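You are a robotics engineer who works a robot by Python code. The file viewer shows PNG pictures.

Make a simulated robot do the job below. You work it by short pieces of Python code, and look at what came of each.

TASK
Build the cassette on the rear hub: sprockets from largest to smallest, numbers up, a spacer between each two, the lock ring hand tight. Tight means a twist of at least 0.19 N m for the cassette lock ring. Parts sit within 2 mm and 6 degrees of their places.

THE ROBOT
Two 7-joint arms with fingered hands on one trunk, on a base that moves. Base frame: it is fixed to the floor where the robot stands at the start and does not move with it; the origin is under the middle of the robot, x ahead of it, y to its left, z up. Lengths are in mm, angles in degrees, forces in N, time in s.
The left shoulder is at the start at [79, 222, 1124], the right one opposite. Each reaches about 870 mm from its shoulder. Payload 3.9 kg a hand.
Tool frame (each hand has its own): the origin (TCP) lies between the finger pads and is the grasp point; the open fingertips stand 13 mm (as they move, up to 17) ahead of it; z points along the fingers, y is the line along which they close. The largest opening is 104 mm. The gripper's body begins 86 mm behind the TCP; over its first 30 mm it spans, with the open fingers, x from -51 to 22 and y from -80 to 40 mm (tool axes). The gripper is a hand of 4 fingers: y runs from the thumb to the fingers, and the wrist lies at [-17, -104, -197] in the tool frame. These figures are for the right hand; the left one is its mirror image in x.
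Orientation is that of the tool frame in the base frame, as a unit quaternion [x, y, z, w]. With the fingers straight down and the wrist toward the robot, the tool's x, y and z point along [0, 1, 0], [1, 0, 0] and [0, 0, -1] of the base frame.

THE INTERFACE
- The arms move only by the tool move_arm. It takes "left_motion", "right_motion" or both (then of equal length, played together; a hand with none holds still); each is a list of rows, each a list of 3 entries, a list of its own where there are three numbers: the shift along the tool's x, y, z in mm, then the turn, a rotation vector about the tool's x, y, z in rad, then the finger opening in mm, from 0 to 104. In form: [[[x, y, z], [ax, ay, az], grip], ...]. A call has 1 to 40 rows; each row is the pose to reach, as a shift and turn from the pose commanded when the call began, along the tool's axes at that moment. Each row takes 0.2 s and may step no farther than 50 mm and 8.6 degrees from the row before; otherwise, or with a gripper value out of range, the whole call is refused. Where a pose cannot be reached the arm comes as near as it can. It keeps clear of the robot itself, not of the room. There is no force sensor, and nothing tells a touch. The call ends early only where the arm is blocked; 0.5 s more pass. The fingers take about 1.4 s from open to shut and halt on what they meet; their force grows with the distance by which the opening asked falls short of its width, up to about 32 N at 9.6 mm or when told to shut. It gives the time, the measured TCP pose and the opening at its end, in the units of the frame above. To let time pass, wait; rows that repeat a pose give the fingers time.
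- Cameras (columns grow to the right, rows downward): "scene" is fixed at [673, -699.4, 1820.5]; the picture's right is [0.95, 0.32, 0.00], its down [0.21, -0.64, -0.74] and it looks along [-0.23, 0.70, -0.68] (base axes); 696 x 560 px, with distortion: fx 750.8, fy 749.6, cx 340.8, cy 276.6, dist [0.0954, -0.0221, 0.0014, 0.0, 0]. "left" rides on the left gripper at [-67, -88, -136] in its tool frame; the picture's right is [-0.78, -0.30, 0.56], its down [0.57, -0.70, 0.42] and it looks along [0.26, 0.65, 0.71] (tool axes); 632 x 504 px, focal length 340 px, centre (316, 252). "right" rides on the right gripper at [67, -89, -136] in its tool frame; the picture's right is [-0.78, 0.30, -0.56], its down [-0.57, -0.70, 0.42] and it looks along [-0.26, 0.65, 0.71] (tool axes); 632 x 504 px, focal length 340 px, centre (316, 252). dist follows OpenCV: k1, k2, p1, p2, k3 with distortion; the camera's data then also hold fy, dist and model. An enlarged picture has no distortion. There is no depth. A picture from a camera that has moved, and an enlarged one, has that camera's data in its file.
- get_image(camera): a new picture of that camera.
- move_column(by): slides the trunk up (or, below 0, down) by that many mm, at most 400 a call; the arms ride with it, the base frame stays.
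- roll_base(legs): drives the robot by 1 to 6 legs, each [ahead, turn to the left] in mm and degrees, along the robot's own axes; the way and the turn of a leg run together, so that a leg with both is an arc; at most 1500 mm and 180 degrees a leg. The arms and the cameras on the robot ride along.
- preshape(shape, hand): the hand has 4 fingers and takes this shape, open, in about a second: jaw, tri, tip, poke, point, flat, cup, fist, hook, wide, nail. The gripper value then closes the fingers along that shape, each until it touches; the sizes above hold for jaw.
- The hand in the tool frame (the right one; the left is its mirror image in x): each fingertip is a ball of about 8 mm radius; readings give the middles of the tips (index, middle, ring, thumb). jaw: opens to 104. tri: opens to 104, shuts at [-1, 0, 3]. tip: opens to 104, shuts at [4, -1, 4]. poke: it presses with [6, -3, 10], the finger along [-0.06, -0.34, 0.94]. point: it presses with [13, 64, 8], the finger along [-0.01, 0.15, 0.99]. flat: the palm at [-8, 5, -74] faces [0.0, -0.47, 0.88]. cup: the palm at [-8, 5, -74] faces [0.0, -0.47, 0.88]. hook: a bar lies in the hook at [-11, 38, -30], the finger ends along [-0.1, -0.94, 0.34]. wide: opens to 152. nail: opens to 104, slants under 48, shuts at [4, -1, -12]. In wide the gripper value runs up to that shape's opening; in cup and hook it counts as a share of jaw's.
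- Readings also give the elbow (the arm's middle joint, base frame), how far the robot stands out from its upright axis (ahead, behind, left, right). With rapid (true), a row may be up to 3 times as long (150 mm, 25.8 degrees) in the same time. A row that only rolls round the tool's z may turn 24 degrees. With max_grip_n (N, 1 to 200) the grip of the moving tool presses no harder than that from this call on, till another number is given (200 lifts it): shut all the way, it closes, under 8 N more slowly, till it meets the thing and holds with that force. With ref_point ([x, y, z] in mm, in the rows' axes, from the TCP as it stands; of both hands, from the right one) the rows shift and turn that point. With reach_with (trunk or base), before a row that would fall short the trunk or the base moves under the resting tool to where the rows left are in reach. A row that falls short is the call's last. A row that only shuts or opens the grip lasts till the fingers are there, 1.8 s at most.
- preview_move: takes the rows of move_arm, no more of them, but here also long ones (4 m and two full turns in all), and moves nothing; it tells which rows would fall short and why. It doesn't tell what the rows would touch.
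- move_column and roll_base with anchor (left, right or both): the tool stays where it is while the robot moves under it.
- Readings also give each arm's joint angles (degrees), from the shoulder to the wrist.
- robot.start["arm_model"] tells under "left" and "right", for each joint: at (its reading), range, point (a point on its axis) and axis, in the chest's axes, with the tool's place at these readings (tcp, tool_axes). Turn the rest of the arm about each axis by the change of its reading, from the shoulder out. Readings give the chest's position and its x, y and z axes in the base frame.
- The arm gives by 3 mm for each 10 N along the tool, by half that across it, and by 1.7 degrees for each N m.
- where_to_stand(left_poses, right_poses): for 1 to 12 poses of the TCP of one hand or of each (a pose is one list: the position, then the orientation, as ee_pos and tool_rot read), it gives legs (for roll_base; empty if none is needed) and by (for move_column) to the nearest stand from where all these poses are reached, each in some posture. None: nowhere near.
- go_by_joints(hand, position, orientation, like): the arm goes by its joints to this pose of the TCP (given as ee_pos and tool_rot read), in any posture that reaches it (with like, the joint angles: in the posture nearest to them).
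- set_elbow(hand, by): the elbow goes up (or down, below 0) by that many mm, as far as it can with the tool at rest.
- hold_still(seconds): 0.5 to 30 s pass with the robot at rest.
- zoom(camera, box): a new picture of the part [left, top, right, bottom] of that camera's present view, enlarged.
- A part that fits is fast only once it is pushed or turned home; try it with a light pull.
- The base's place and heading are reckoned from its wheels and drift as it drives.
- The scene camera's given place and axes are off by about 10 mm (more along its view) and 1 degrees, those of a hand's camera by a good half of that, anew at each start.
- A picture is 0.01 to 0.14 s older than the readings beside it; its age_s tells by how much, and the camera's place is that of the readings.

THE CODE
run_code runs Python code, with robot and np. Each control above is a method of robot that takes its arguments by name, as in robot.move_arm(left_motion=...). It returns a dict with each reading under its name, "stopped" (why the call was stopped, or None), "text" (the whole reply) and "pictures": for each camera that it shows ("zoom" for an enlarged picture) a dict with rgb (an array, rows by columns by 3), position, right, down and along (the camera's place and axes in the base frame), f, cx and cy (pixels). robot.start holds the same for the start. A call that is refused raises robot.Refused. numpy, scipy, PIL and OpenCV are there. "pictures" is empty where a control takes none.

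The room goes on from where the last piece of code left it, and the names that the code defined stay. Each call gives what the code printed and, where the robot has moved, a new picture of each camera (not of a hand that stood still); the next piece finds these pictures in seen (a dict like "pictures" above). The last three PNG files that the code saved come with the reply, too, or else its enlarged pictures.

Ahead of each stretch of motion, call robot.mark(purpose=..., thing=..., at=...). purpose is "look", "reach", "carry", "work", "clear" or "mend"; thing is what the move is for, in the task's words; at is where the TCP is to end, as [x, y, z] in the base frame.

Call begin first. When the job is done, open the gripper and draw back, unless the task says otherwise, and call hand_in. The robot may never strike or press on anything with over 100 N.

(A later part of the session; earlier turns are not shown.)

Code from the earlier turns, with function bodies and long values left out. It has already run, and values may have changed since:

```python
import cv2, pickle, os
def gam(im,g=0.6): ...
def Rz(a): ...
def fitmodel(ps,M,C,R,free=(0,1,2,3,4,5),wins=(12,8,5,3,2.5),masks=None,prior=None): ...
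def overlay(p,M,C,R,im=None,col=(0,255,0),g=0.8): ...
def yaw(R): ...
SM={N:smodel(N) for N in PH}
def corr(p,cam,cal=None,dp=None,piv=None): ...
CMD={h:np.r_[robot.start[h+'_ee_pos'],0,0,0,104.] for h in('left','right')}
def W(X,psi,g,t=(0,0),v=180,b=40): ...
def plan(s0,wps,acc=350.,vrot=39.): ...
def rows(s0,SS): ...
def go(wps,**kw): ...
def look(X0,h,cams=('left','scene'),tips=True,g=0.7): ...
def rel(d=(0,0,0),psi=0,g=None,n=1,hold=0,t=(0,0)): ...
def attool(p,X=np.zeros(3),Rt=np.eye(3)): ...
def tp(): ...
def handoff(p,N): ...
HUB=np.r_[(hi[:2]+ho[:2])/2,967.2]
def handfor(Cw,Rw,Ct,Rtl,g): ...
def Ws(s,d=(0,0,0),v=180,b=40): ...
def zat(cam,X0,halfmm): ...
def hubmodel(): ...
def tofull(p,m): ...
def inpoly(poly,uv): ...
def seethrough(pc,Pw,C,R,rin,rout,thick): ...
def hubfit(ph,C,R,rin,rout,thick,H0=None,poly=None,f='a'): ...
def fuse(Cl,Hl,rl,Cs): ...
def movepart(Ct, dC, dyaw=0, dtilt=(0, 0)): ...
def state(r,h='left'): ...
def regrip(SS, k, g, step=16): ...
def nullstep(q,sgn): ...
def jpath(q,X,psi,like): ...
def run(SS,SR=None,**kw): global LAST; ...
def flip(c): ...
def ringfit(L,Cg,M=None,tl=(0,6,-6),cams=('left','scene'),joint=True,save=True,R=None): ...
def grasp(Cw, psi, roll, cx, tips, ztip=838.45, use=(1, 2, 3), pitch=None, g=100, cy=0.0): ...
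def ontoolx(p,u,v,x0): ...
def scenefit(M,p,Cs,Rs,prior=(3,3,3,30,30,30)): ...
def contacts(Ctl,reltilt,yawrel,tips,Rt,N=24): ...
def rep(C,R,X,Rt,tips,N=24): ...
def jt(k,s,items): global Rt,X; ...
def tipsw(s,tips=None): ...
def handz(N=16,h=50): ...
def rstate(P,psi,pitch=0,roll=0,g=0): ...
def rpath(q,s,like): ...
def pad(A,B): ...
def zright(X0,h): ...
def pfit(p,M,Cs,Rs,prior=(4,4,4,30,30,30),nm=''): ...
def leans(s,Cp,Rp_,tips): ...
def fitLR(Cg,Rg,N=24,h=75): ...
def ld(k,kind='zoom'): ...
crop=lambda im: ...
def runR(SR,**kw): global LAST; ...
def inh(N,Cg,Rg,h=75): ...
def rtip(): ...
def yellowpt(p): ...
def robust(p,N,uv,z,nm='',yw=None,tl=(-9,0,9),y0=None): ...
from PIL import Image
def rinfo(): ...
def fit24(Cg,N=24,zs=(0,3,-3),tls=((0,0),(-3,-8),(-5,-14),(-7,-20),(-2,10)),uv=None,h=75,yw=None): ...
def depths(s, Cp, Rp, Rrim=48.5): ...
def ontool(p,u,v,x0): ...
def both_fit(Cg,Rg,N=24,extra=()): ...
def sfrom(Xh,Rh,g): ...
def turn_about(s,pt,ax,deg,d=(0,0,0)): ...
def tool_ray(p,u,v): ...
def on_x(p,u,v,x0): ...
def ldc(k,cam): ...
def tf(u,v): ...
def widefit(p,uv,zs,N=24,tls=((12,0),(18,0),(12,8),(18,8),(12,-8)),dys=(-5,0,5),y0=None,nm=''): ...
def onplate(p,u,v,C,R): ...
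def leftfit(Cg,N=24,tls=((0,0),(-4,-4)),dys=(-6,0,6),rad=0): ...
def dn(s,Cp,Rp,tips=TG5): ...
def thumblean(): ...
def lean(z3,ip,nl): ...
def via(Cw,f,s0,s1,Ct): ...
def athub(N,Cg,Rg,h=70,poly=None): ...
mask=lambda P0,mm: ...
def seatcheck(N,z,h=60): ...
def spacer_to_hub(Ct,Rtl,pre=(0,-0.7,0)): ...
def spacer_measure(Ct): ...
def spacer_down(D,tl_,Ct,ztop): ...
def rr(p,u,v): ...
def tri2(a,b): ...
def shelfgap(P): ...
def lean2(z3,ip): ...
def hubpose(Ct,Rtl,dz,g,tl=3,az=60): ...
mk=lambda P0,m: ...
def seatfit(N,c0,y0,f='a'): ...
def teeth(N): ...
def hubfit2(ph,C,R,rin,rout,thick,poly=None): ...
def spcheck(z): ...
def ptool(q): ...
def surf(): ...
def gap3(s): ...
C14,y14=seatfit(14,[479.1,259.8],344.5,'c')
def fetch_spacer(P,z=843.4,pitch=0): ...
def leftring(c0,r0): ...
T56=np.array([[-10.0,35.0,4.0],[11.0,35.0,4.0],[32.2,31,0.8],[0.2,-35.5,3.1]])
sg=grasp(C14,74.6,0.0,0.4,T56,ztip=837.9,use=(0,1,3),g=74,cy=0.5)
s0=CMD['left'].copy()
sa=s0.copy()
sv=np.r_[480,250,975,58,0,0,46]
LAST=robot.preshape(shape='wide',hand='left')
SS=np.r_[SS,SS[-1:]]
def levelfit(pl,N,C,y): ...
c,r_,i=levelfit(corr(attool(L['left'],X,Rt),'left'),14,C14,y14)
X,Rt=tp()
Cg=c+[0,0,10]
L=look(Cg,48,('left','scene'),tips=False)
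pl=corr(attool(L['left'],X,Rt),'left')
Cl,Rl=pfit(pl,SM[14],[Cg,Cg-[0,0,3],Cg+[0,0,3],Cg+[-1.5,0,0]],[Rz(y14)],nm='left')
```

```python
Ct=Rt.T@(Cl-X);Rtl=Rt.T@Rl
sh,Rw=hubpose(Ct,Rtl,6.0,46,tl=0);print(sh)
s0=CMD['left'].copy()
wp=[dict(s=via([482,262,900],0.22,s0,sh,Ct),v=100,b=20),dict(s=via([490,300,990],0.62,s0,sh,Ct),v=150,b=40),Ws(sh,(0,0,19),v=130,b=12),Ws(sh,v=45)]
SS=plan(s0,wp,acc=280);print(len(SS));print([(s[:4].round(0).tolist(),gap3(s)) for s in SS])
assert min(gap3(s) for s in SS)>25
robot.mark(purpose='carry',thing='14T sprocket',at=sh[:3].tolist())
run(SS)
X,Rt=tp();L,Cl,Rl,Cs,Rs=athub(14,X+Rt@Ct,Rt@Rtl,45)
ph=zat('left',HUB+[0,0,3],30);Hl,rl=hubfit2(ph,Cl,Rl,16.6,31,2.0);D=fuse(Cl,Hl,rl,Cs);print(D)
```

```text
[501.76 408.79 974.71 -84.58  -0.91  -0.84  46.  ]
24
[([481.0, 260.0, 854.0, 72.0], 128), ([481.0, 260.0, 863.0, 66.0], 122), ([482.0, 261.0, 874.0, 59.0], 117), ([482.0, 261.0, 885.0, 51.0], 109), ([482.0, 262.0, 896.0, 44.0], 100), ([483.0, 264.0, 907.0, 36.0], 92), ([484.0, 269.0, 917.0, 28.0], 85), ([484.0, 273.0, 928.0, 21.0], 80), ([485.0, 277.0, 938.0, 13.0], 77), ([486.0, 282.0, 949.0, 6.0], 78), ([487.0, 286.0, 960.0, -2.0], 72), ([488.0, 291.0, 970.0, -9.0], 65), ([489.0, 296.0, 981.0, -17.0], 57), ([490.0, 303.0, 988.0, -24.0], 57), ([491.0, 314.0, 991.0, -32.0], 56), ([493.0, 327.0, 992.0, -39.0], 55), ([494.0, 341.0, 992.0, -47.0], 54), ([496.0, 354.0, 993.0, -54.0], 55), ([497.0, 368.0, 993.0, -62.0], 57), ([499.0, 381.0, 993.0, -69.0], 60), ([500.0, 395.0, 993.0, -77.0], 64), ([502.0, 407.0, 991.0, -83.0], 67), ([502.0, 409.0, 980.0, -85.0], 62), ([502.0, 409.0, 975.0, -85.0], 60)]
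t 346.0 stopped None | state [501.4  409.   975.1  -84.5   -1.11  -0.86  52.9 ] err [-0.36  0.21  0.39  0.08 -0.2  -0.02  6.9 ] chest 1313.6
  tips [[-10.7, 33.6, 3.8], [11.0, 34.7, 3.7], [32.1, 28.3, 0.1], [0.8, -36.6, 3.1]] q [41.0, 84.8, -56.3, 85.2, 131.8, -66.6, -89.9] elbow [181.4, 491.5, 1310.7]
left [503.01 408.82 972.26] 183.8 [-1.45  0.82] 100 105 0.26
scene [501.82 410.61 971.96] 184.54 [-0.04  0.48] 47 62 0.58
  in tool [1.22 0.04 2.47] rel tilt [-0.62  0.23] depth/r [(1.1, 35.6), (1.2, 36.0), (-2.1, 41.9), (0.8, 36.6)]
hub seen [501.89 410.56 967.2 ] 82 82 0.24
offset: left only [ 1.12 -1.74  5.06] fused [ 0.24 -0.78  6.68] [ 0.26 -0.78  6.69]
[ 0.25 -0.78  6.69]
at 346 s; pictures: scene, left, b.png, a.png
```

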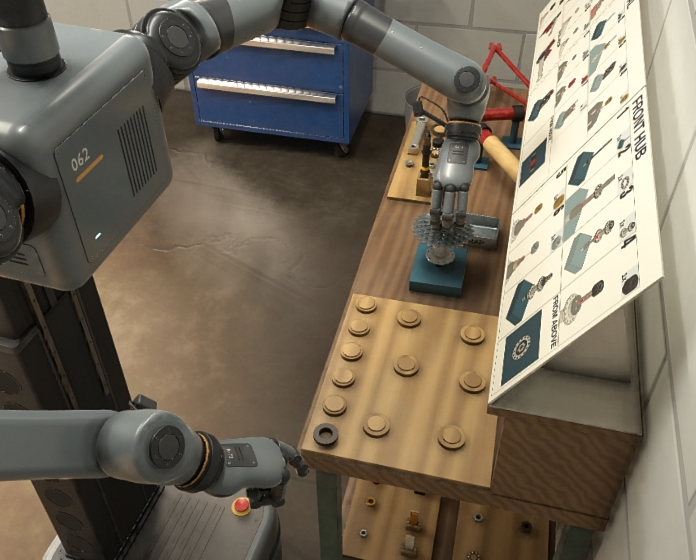

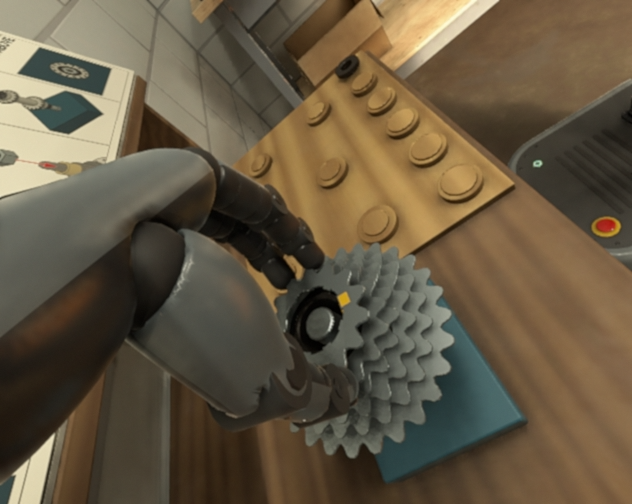

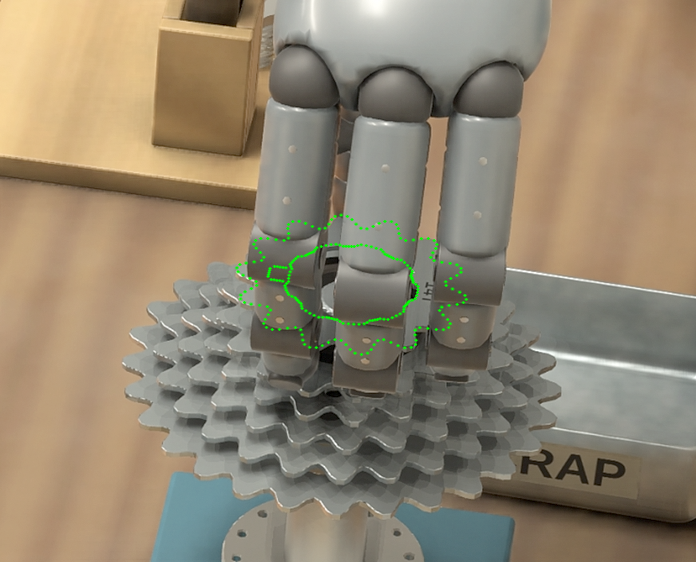

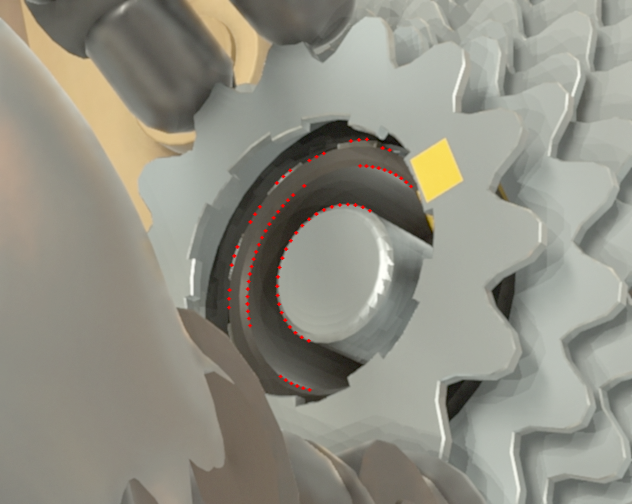

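```python
Ct=Rt.T@(Cl-X);Rtl=Rt.T@Rl
s1=movepart(Ct,[-D[0],-D[1]*0.95,-3.0],dyaw=1.5,dtilt=(-1.1,0.7))
go([Ws(s1,v=12)])
X,Rt=tp();L,Cl,Rl,Cs,Rs=athub(14,X+Rt@Ct,Rt@Rtl,45)
ph=zat('left',HUB+[0,0,3],30);Hl,rl=hubfit2(ph,Cl,Rl,16.6,31,2.0);D=fuse(Cl,Hl,rl,Cs);print(D,'with usual bias',Cl-Hl+rl*1.65/rl[2])
```

```text
t 346.7 stopped None | state [503.   409.   972.9  -83.    -0.24   0.1   52.9 ] err [ 1.45 -0.47  1.16  0.07 -0.03 -0.16  6.9 ] chest 1313.6
  tips [[-10.7, 33.6, 3.8], [11.0, 34.7, 3.7], [32.1, 28.3, 0.1], [0.8, -36.6, 3.1]] q [41.3, 84.5, -56.8, 85.3, 130.7, -65.9, -87.7] elbow [183.8, 493.6, 1305.6]
left [502.57 409.61 969.22] 185.66 [-0.39  0.22] 100 103 0.24
scene [505.55 395.77 978.14] 180.91 [0.7  0.05] 38 56 0.77
  in tool [ 1.03 -0.02  2.51] rel tilt [-0.49 -0.05] depth/r [(1.2, 35.6), (1.3, 36.1), (-2.1, 42.1), (0.6, 36.6)]
hub seen [500.35 410.83 967.2 ] 89 94 0.24
offset: left only [ 2.22 -1.22  2.02] fused [ 2.23 -1.23  2.01] [ 1.79 -1.41  1.87]
[ 2.01 -1.32  1.94] with usual bias [ 1.35 -0.29  3.67]
at 347 s; pictures: scene, left, b.png, a.png
```

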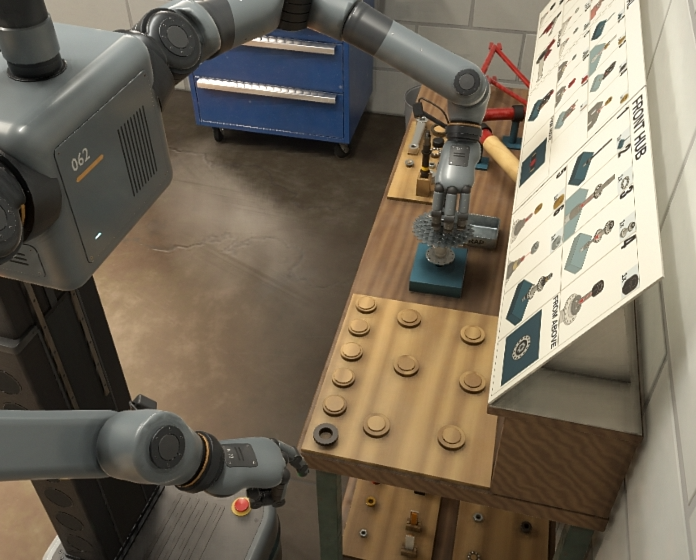

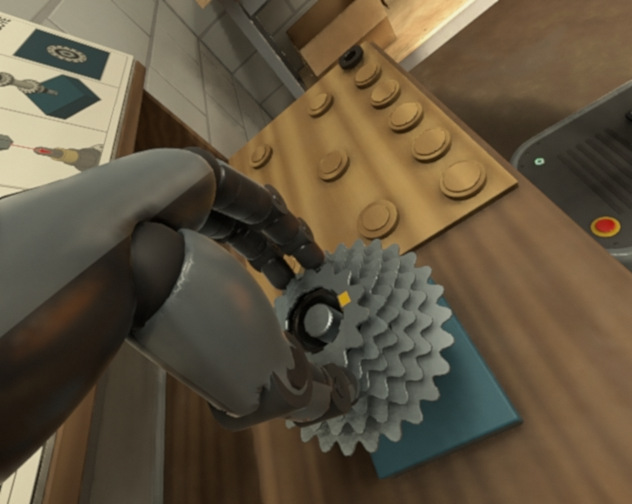

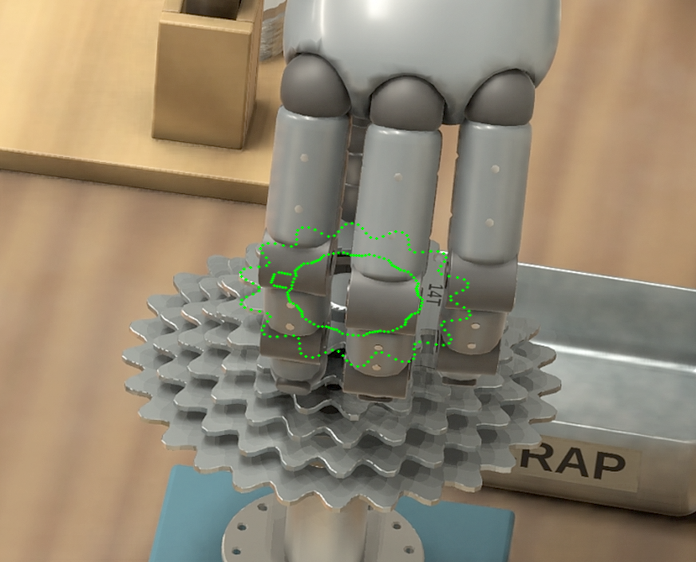

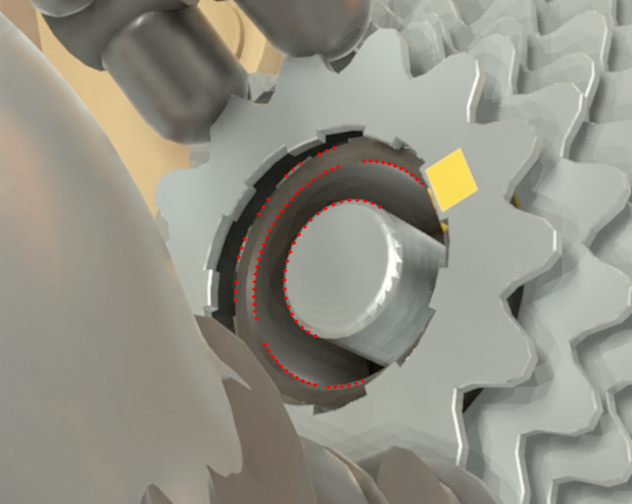

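```python
pz=zat('scene',HUB+[0,0,2],20);ps=corr(pz,'scene');im=gam(pz['rgb'],0.7)
Dg=Cl-Hl+rl*1.65/rl[2]
ov=overlay(ps,SM[14],HUB+Dg,Rl,g=0.7)
f=lambda a:cv2.resize(a[190:400,200:520],None,fx=4,fy=4,interpolation=cv2.INTER_CUBIC)
Image.fromarray(f(im)).save('a.png');Image.fromarray(f(ov)).save('b.png')
```

```text
at 347 s; pictures: a.png, b.png
```

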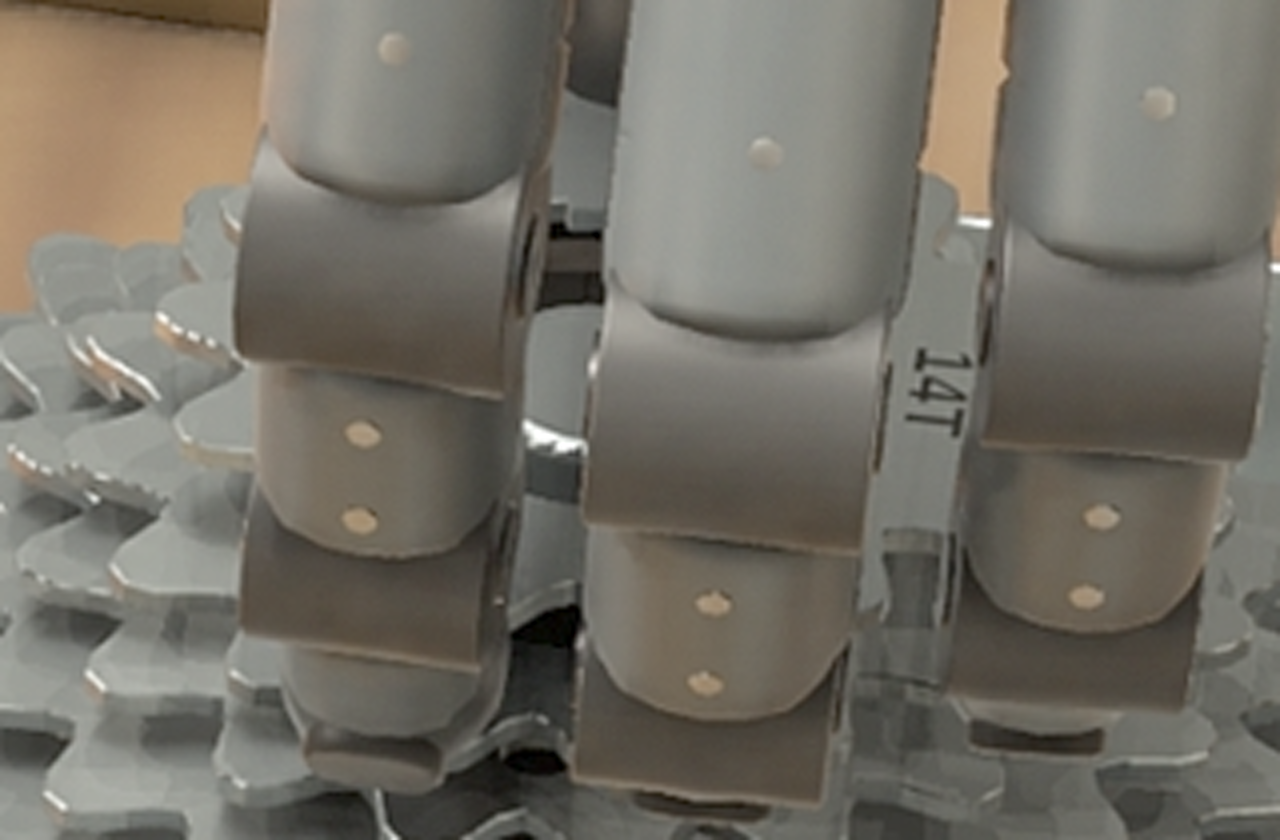

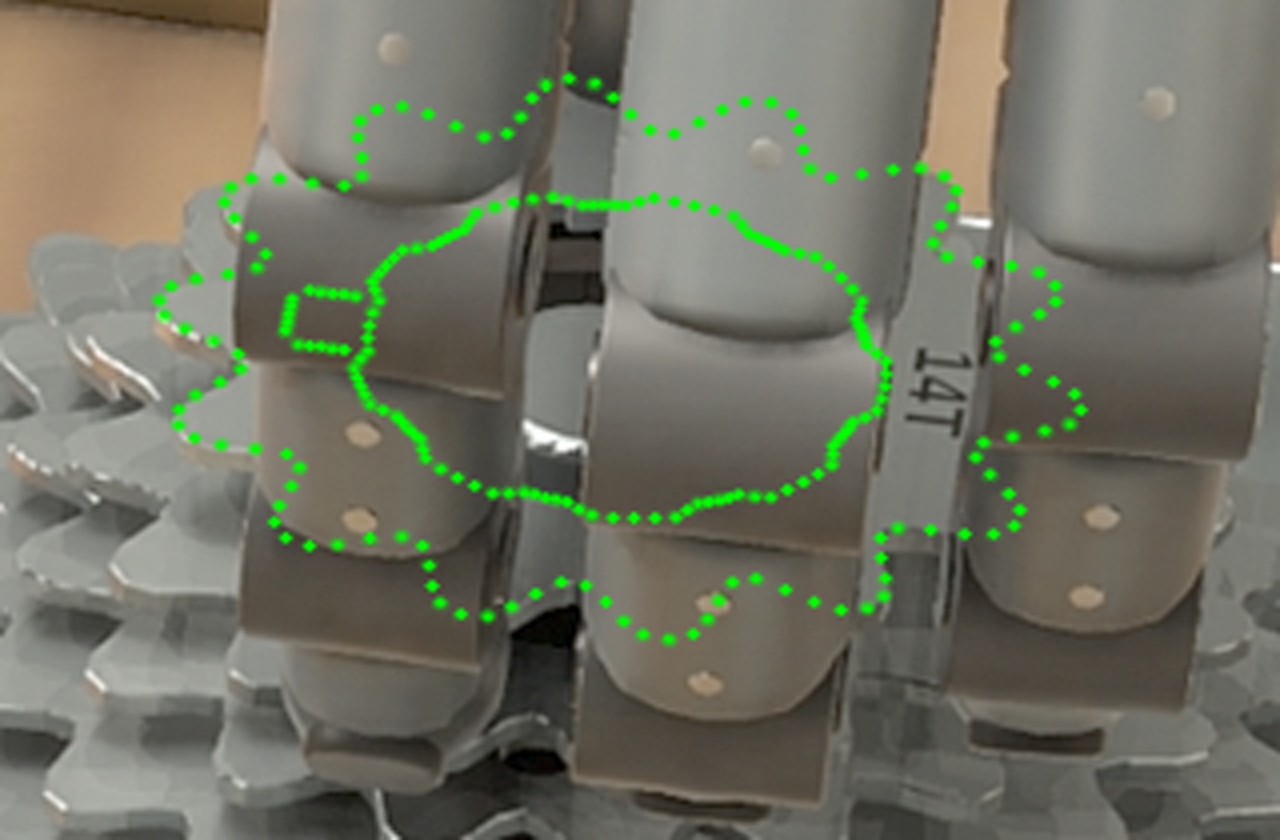

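```python
run(rel((-1.35,0.35,-0.5),n=2,hold=1))
def m14():
    global Cl,Rl,Hl,rl,Dg,X,Rt,Ct,Rtl
    X,Rt=tp();a=zat('left',X+Rt@Ct,45);pl=corr(attool(a,X,Rt),'left')
    Cl,Rl=pfit(pl,SM[14],[X+Rt@Ct,X+Rt@Ct+[0,0,1.5],X+Rt@Ct-[0,0,2]],[Rt@Rtl],nm='left');print('in tool',Rt.T@(Cl-X))
    ph=zat('left',HUB+[0,0,3],30);Hl,rl=hubfit2(ph,Cl,Rl,16.6,31,2.0)
    Dg=Cl-Hl+rl*1.5/rl[2];print('left only',Cl-Hl,'with bias',Dg)
    pz=zat('scene',HUB+[0,0,2],20);ps=corr(pz,'scene')
    Image.fromarray(f(overlay(ps,SM[14],HUB+Dg,Rl,g=0.7))).save('b.png');Image.fromarray(f(gam(pz['rgb'],0.7))).save('c.png')
Ct=Rt.T@(Cl-X);Rtl=Rt.T@Rl;m14()
```

```text
t 347.4 stopped None | state [499.2  408.6  971.4  -83.    -0.23  -0.01  52.9 ] err [-1.   -1.22  0.16  0.07 -0.02 -0.28  6.9 ] chest 1313.6
  tips [[-10.7, 33.6, 3.8], [11.0, 34.7, 3.7], [32.1, 28.3, 0.1], [0.8, -36.6, 3.1]] q [40.9, 84.8, -56.7, 85.7, 130.8, -65.6, -87.9] elbow [181.6, 495.7, 1309.8]
left [501.15 410.01 968.87] 185.6 [-0.51  0.11] 100 106 0.28
in tool [ 0.97 -0.08  2.37]
hub seen [501.44 410.51 967.2 ] 83 96 0.35
left only [-0.28 -0.5   1.67] with bias [-1.11  0.36  3.17]
at 347 s; pictures: scene, a.png, b.png, c.png
```

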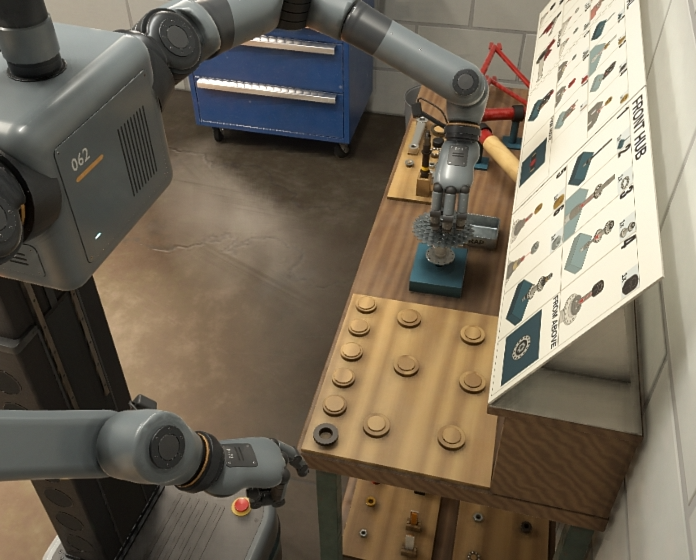

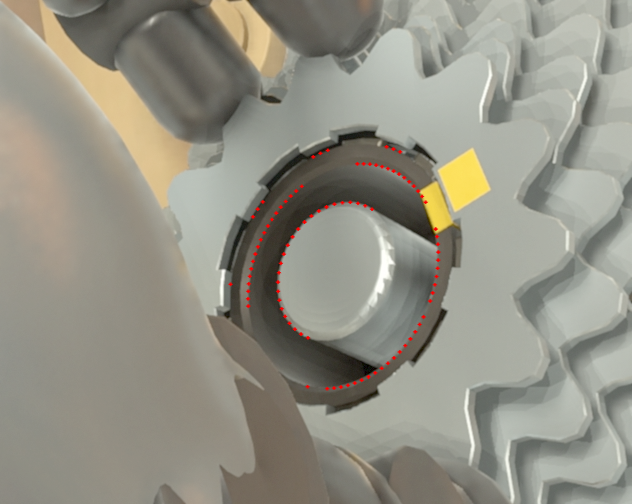

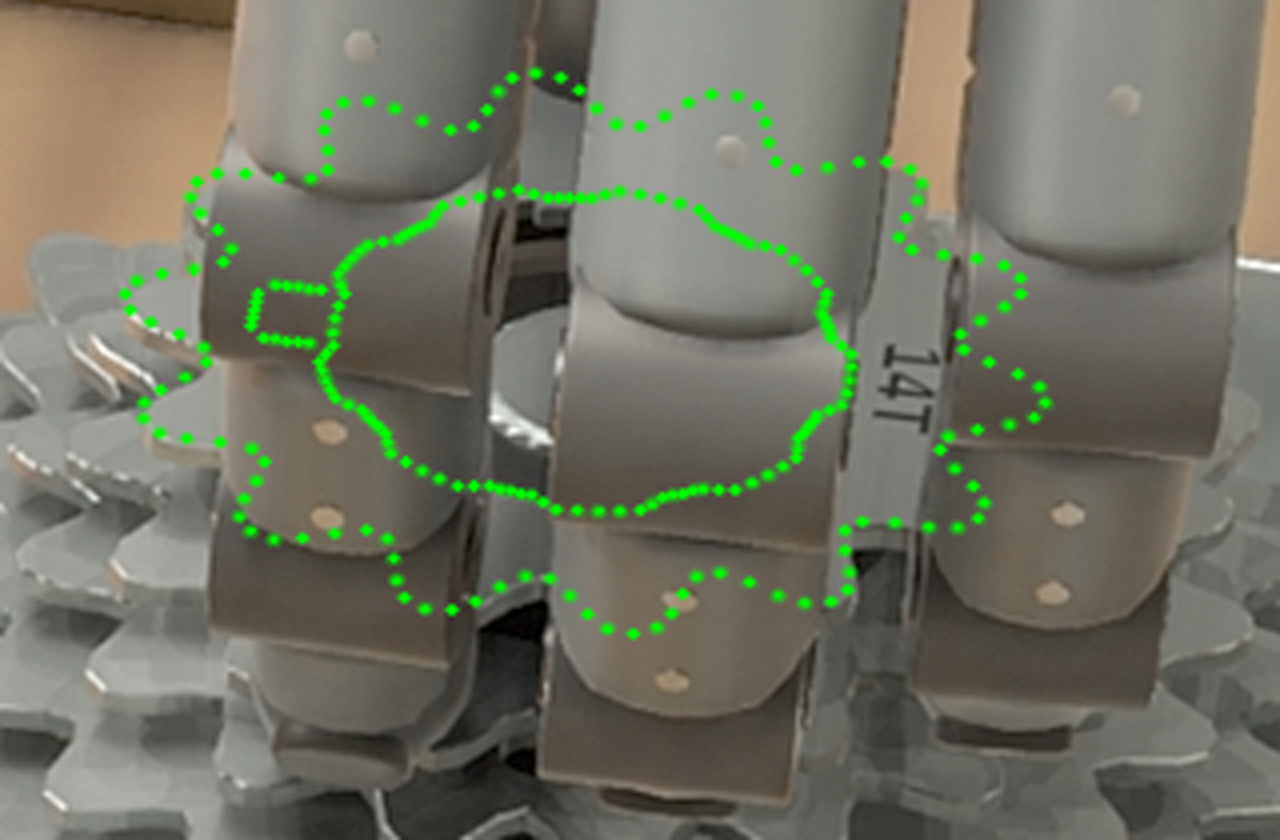

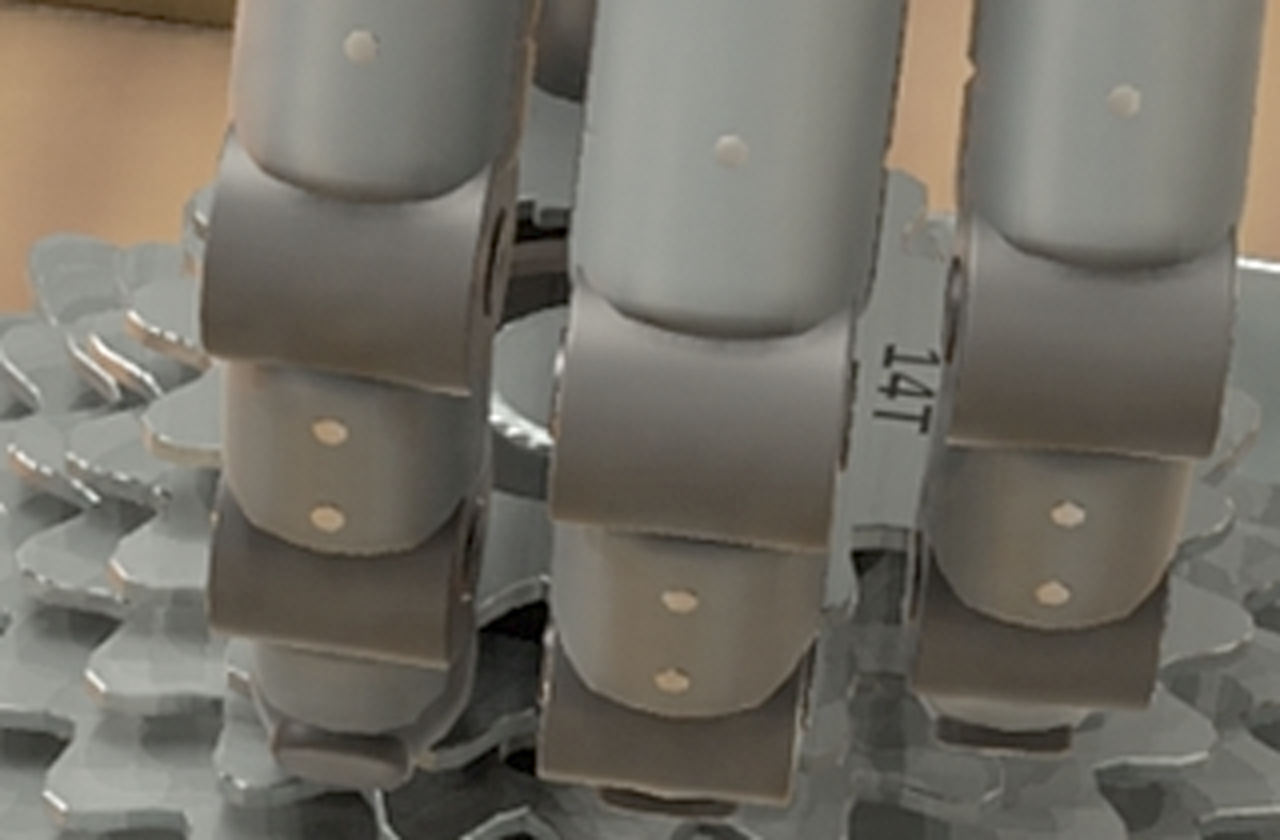

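```python
run(rel((0.6,-0.1,-0.4),n=4,hold=0));m14()
```

```text
t 348.6 stopped None | state [499.4  408.8  971.2  -83.    -0.23  -0.01  52.9 ] err [-1.4  -0.92  0.36  0.07 -0.02 -0.28  6.9 ] chest 1313.6
  tips [[-10.7, 33.6, 3.8], [11.0, 34.7, 3.7], [32.1, 28.3, 0.1], [-0.4, -36.3, 2.8]] q [40.9, 84.7, -56.7, 85.6, 130.8, -65.7, -87.9] elbow [181.6, 495.7, 1309.8]
left [501.66 409.85 968.32] 185.87 [-0.41  0.17] 102 105 0.25
in tool [ 0.87 -0.04  2.51]
hub seen [501.67 410.49 967.2 ] 87 101 0.42
left only [-0.01 -0.65  1.12] with bias [-0.84  0.22  2.62]
at 349 s; pictures: scene, a.png, b.png, c.png
```

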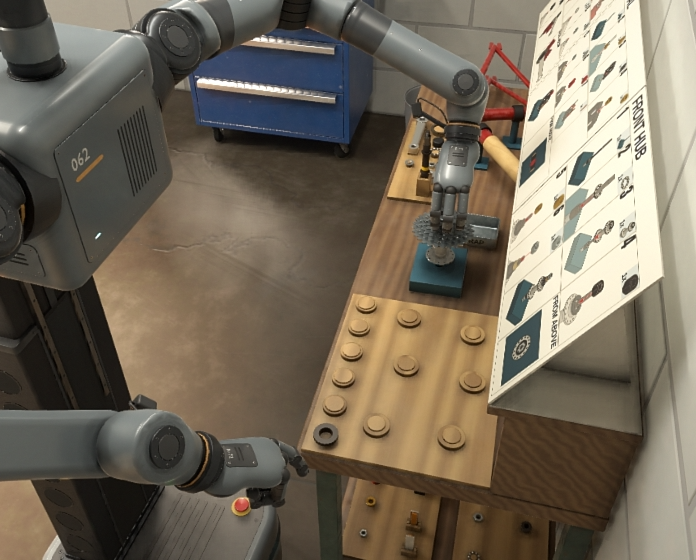

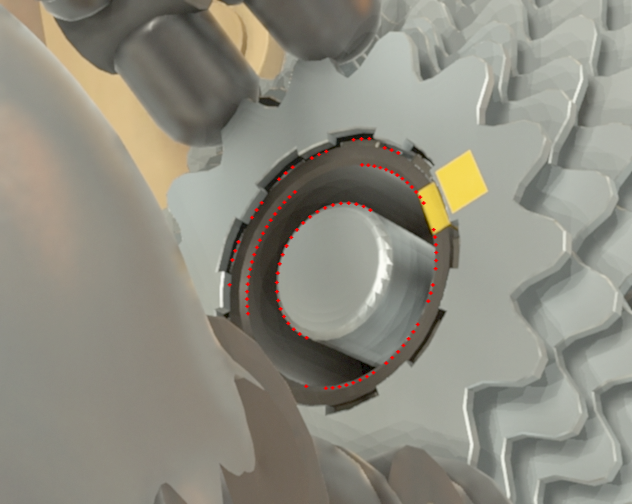

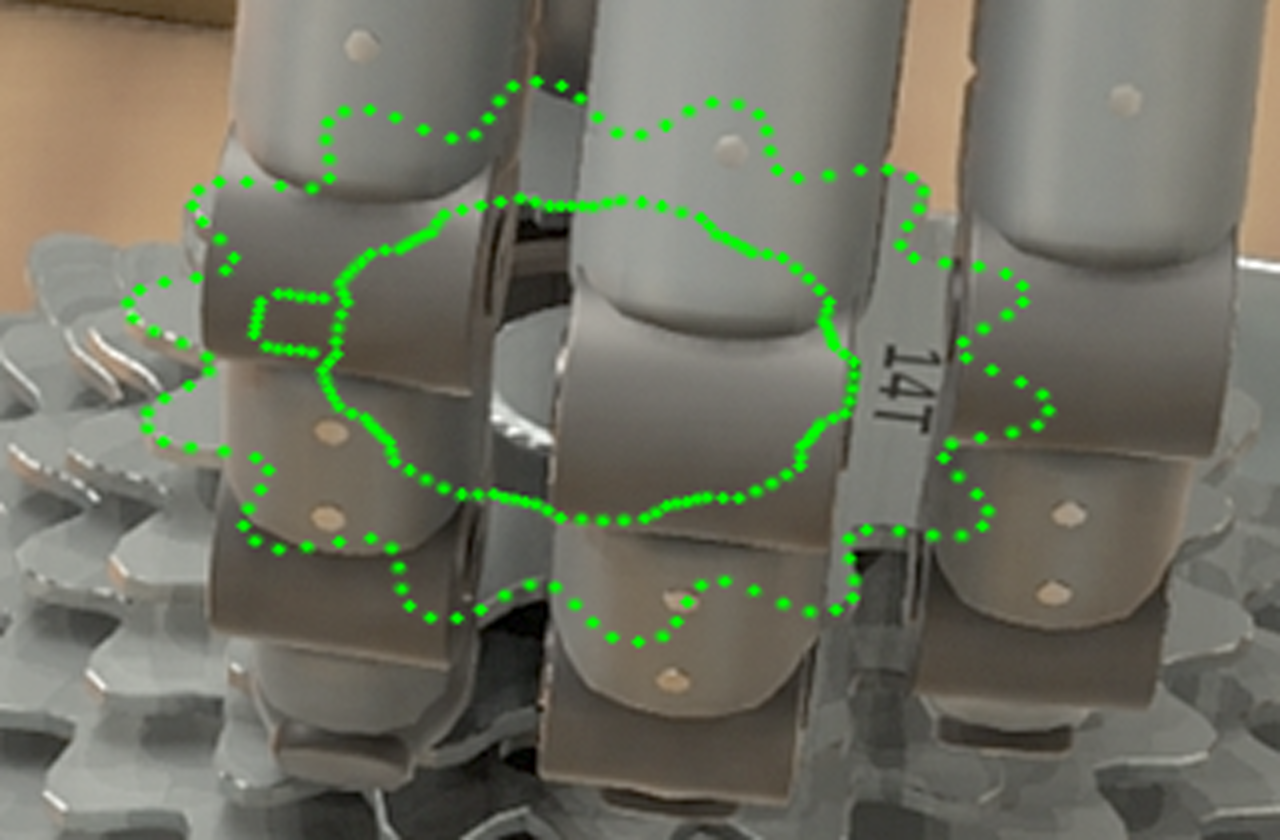

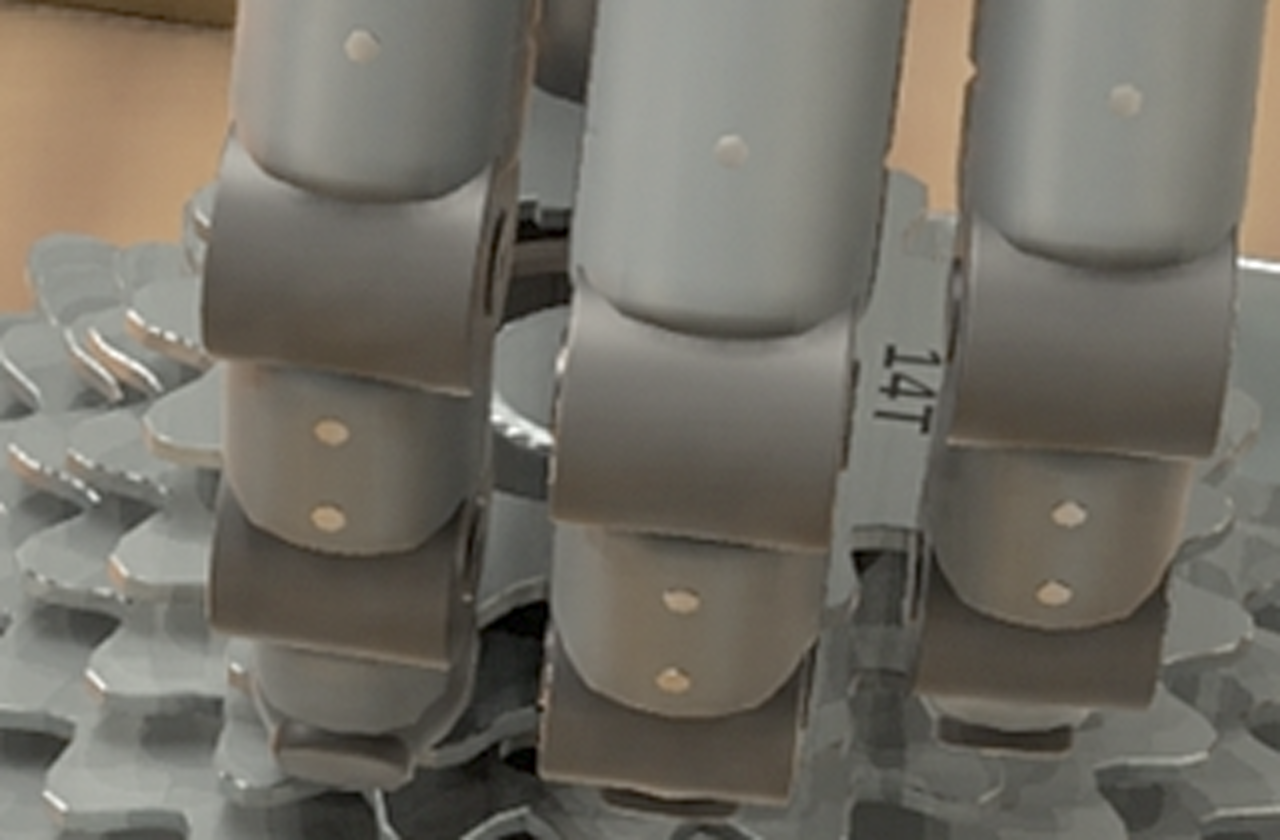

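```python
run(rel((0.55,0,0.3),n=3,hold=0));m14()
```

```text
t 349.4 stopped None | state [501.1  409.2  970.9  -83.    -0.23  -0.01  52.9 ] err [-0.25 -0.52 -0.24  0.07 -0.02 -0.28  6.9 ] chest 1313.6
  tips [[-10.7, 33.6, 3.8], [11.0, 34.7, 3.7], [32.1, 28.3, 0.1], [-0.4, -36.3, 2.8]] q [41.0, 84.5, -56.7, 85.2, 130.8, -65.9, -87.9] elbow [183.4, 494.6, 1308.5]
left [501.96 409.67 968.26] 186.68 [-0.47  0.49] 99 103 0.27
in tool [0.59 0.11 2.88]
hub seen [501.34 409.9  967.2 ] 93 102 0.36
left only [ 0.62 -0.23  1.06] with bias [-0.2   0.64  2.56]
at 349 s; pictures: scene, a.png, b.png, c.png
```

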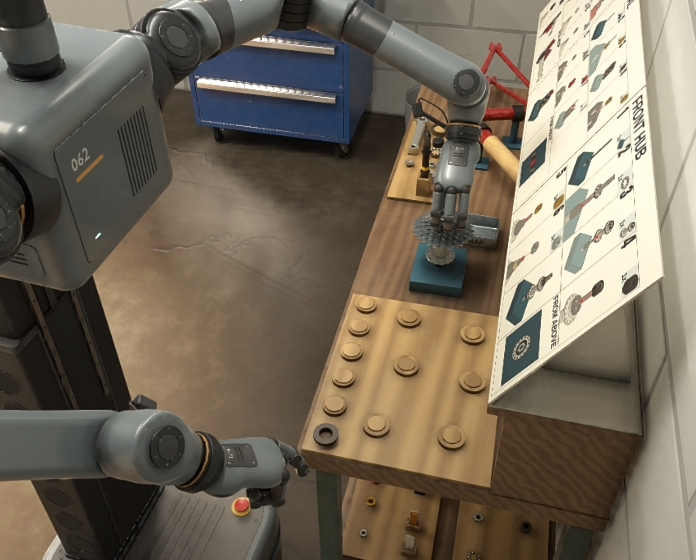

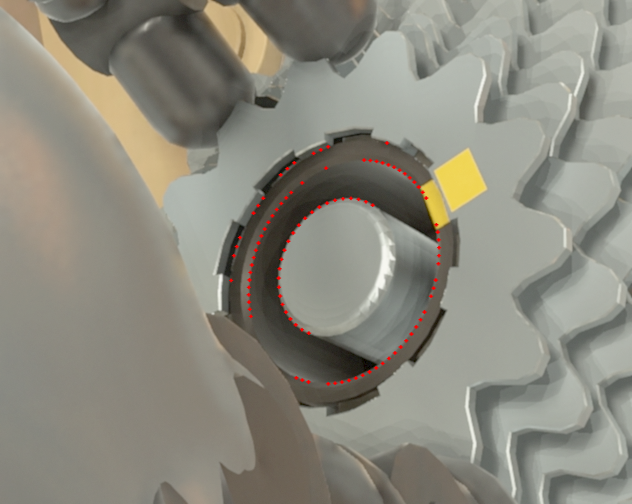

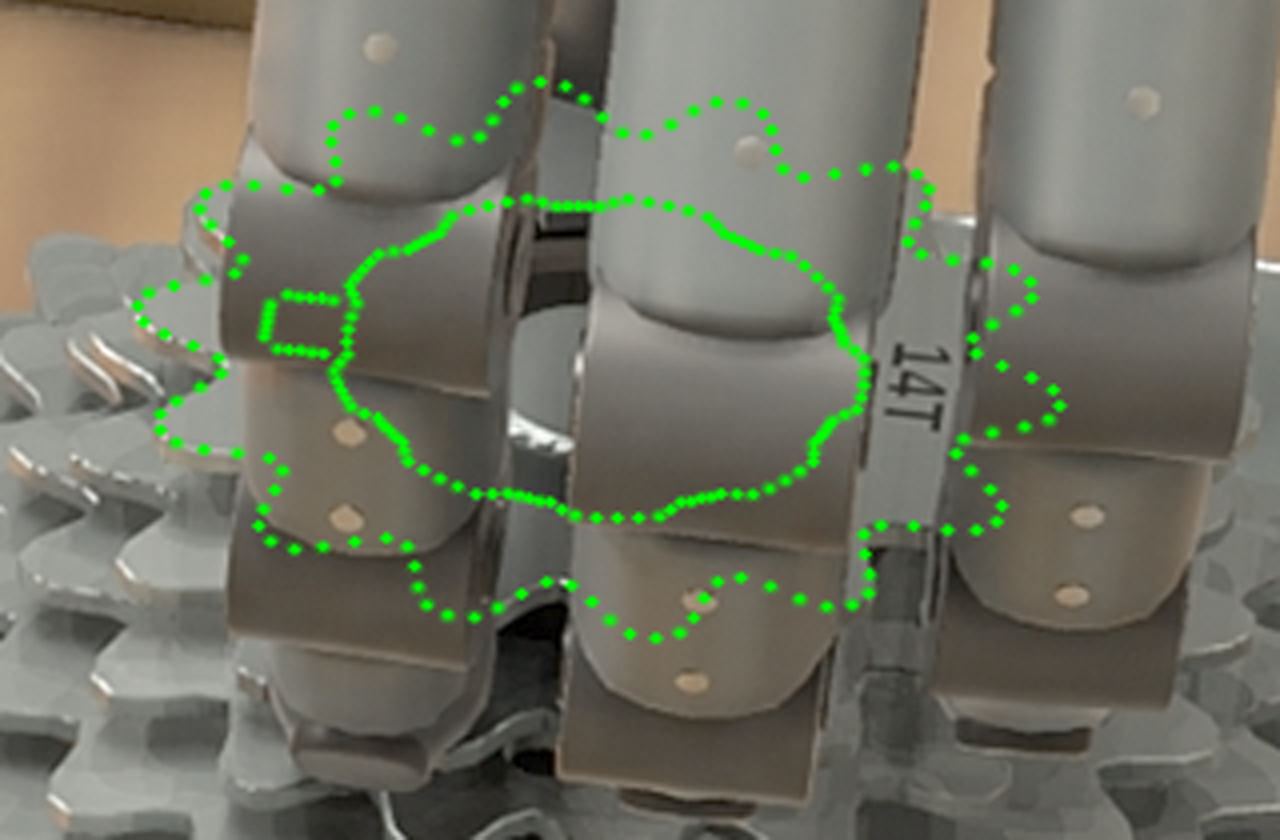

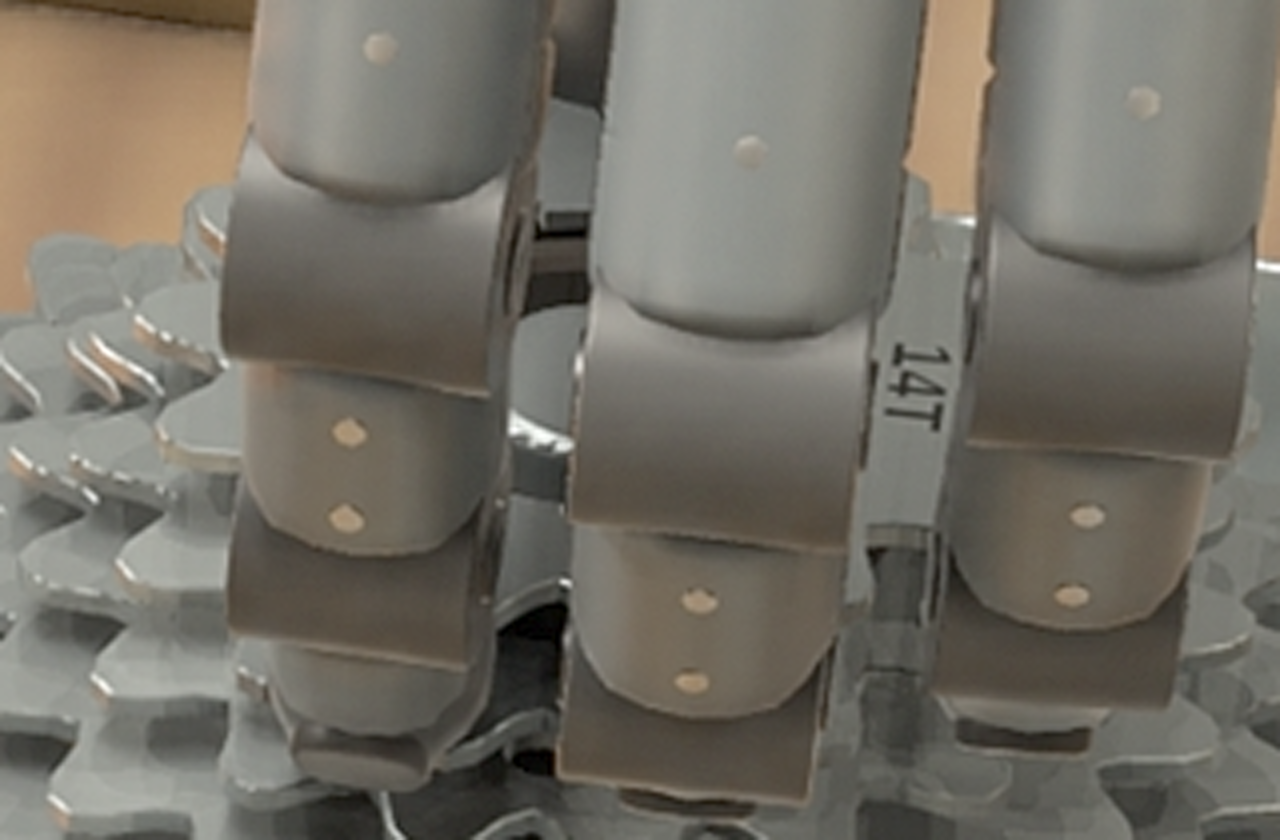

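```python
robot.mark(purpose='clear',thing='14T sprocket',at=CMD['left'][:3].tolist())
SS=rel((0,-0.3,0.2),psi=-0.3,n=2,hold=3);SS[:,6]=[49,52,55,59,66]
run(SS,max_grip_n=2)
Ct=Ct+[0,0,2];m14()
```

```text
t 350.9 stopped None | state [500.2  410.5  971.1  -83.58  -0.34  -0.13  65.8 ] err [-1.15  1.08 -0.24 -0.2  -0.13 -0.4  -0.2 ] chest 1313.6
  tips [[-9.3, 40.5, 4.3], [11.2, 40.9, 3.7], [33.5, 39.8, -0.7], [0.2, -42.0, 3.0]] q [41.0, 84.5, -56.6, 85.3, 130.7, -66.1, -88.3] elbow [183.4, 494.6, 1308.5]
left [502.51 409.36 966.94] 185.17 [-0.   -0.11] 101 111 0.28
in tool [1.14 0.16 4.4 ]
hub seen [502.46 409.63 967.2 ] 93 100 0.3
left only [ 0.06 -0.27 -0.26] with bias [-0.77  0.61  1.24]
at 351 s; pictures: scene, left, a.png, b.png, c.png
```

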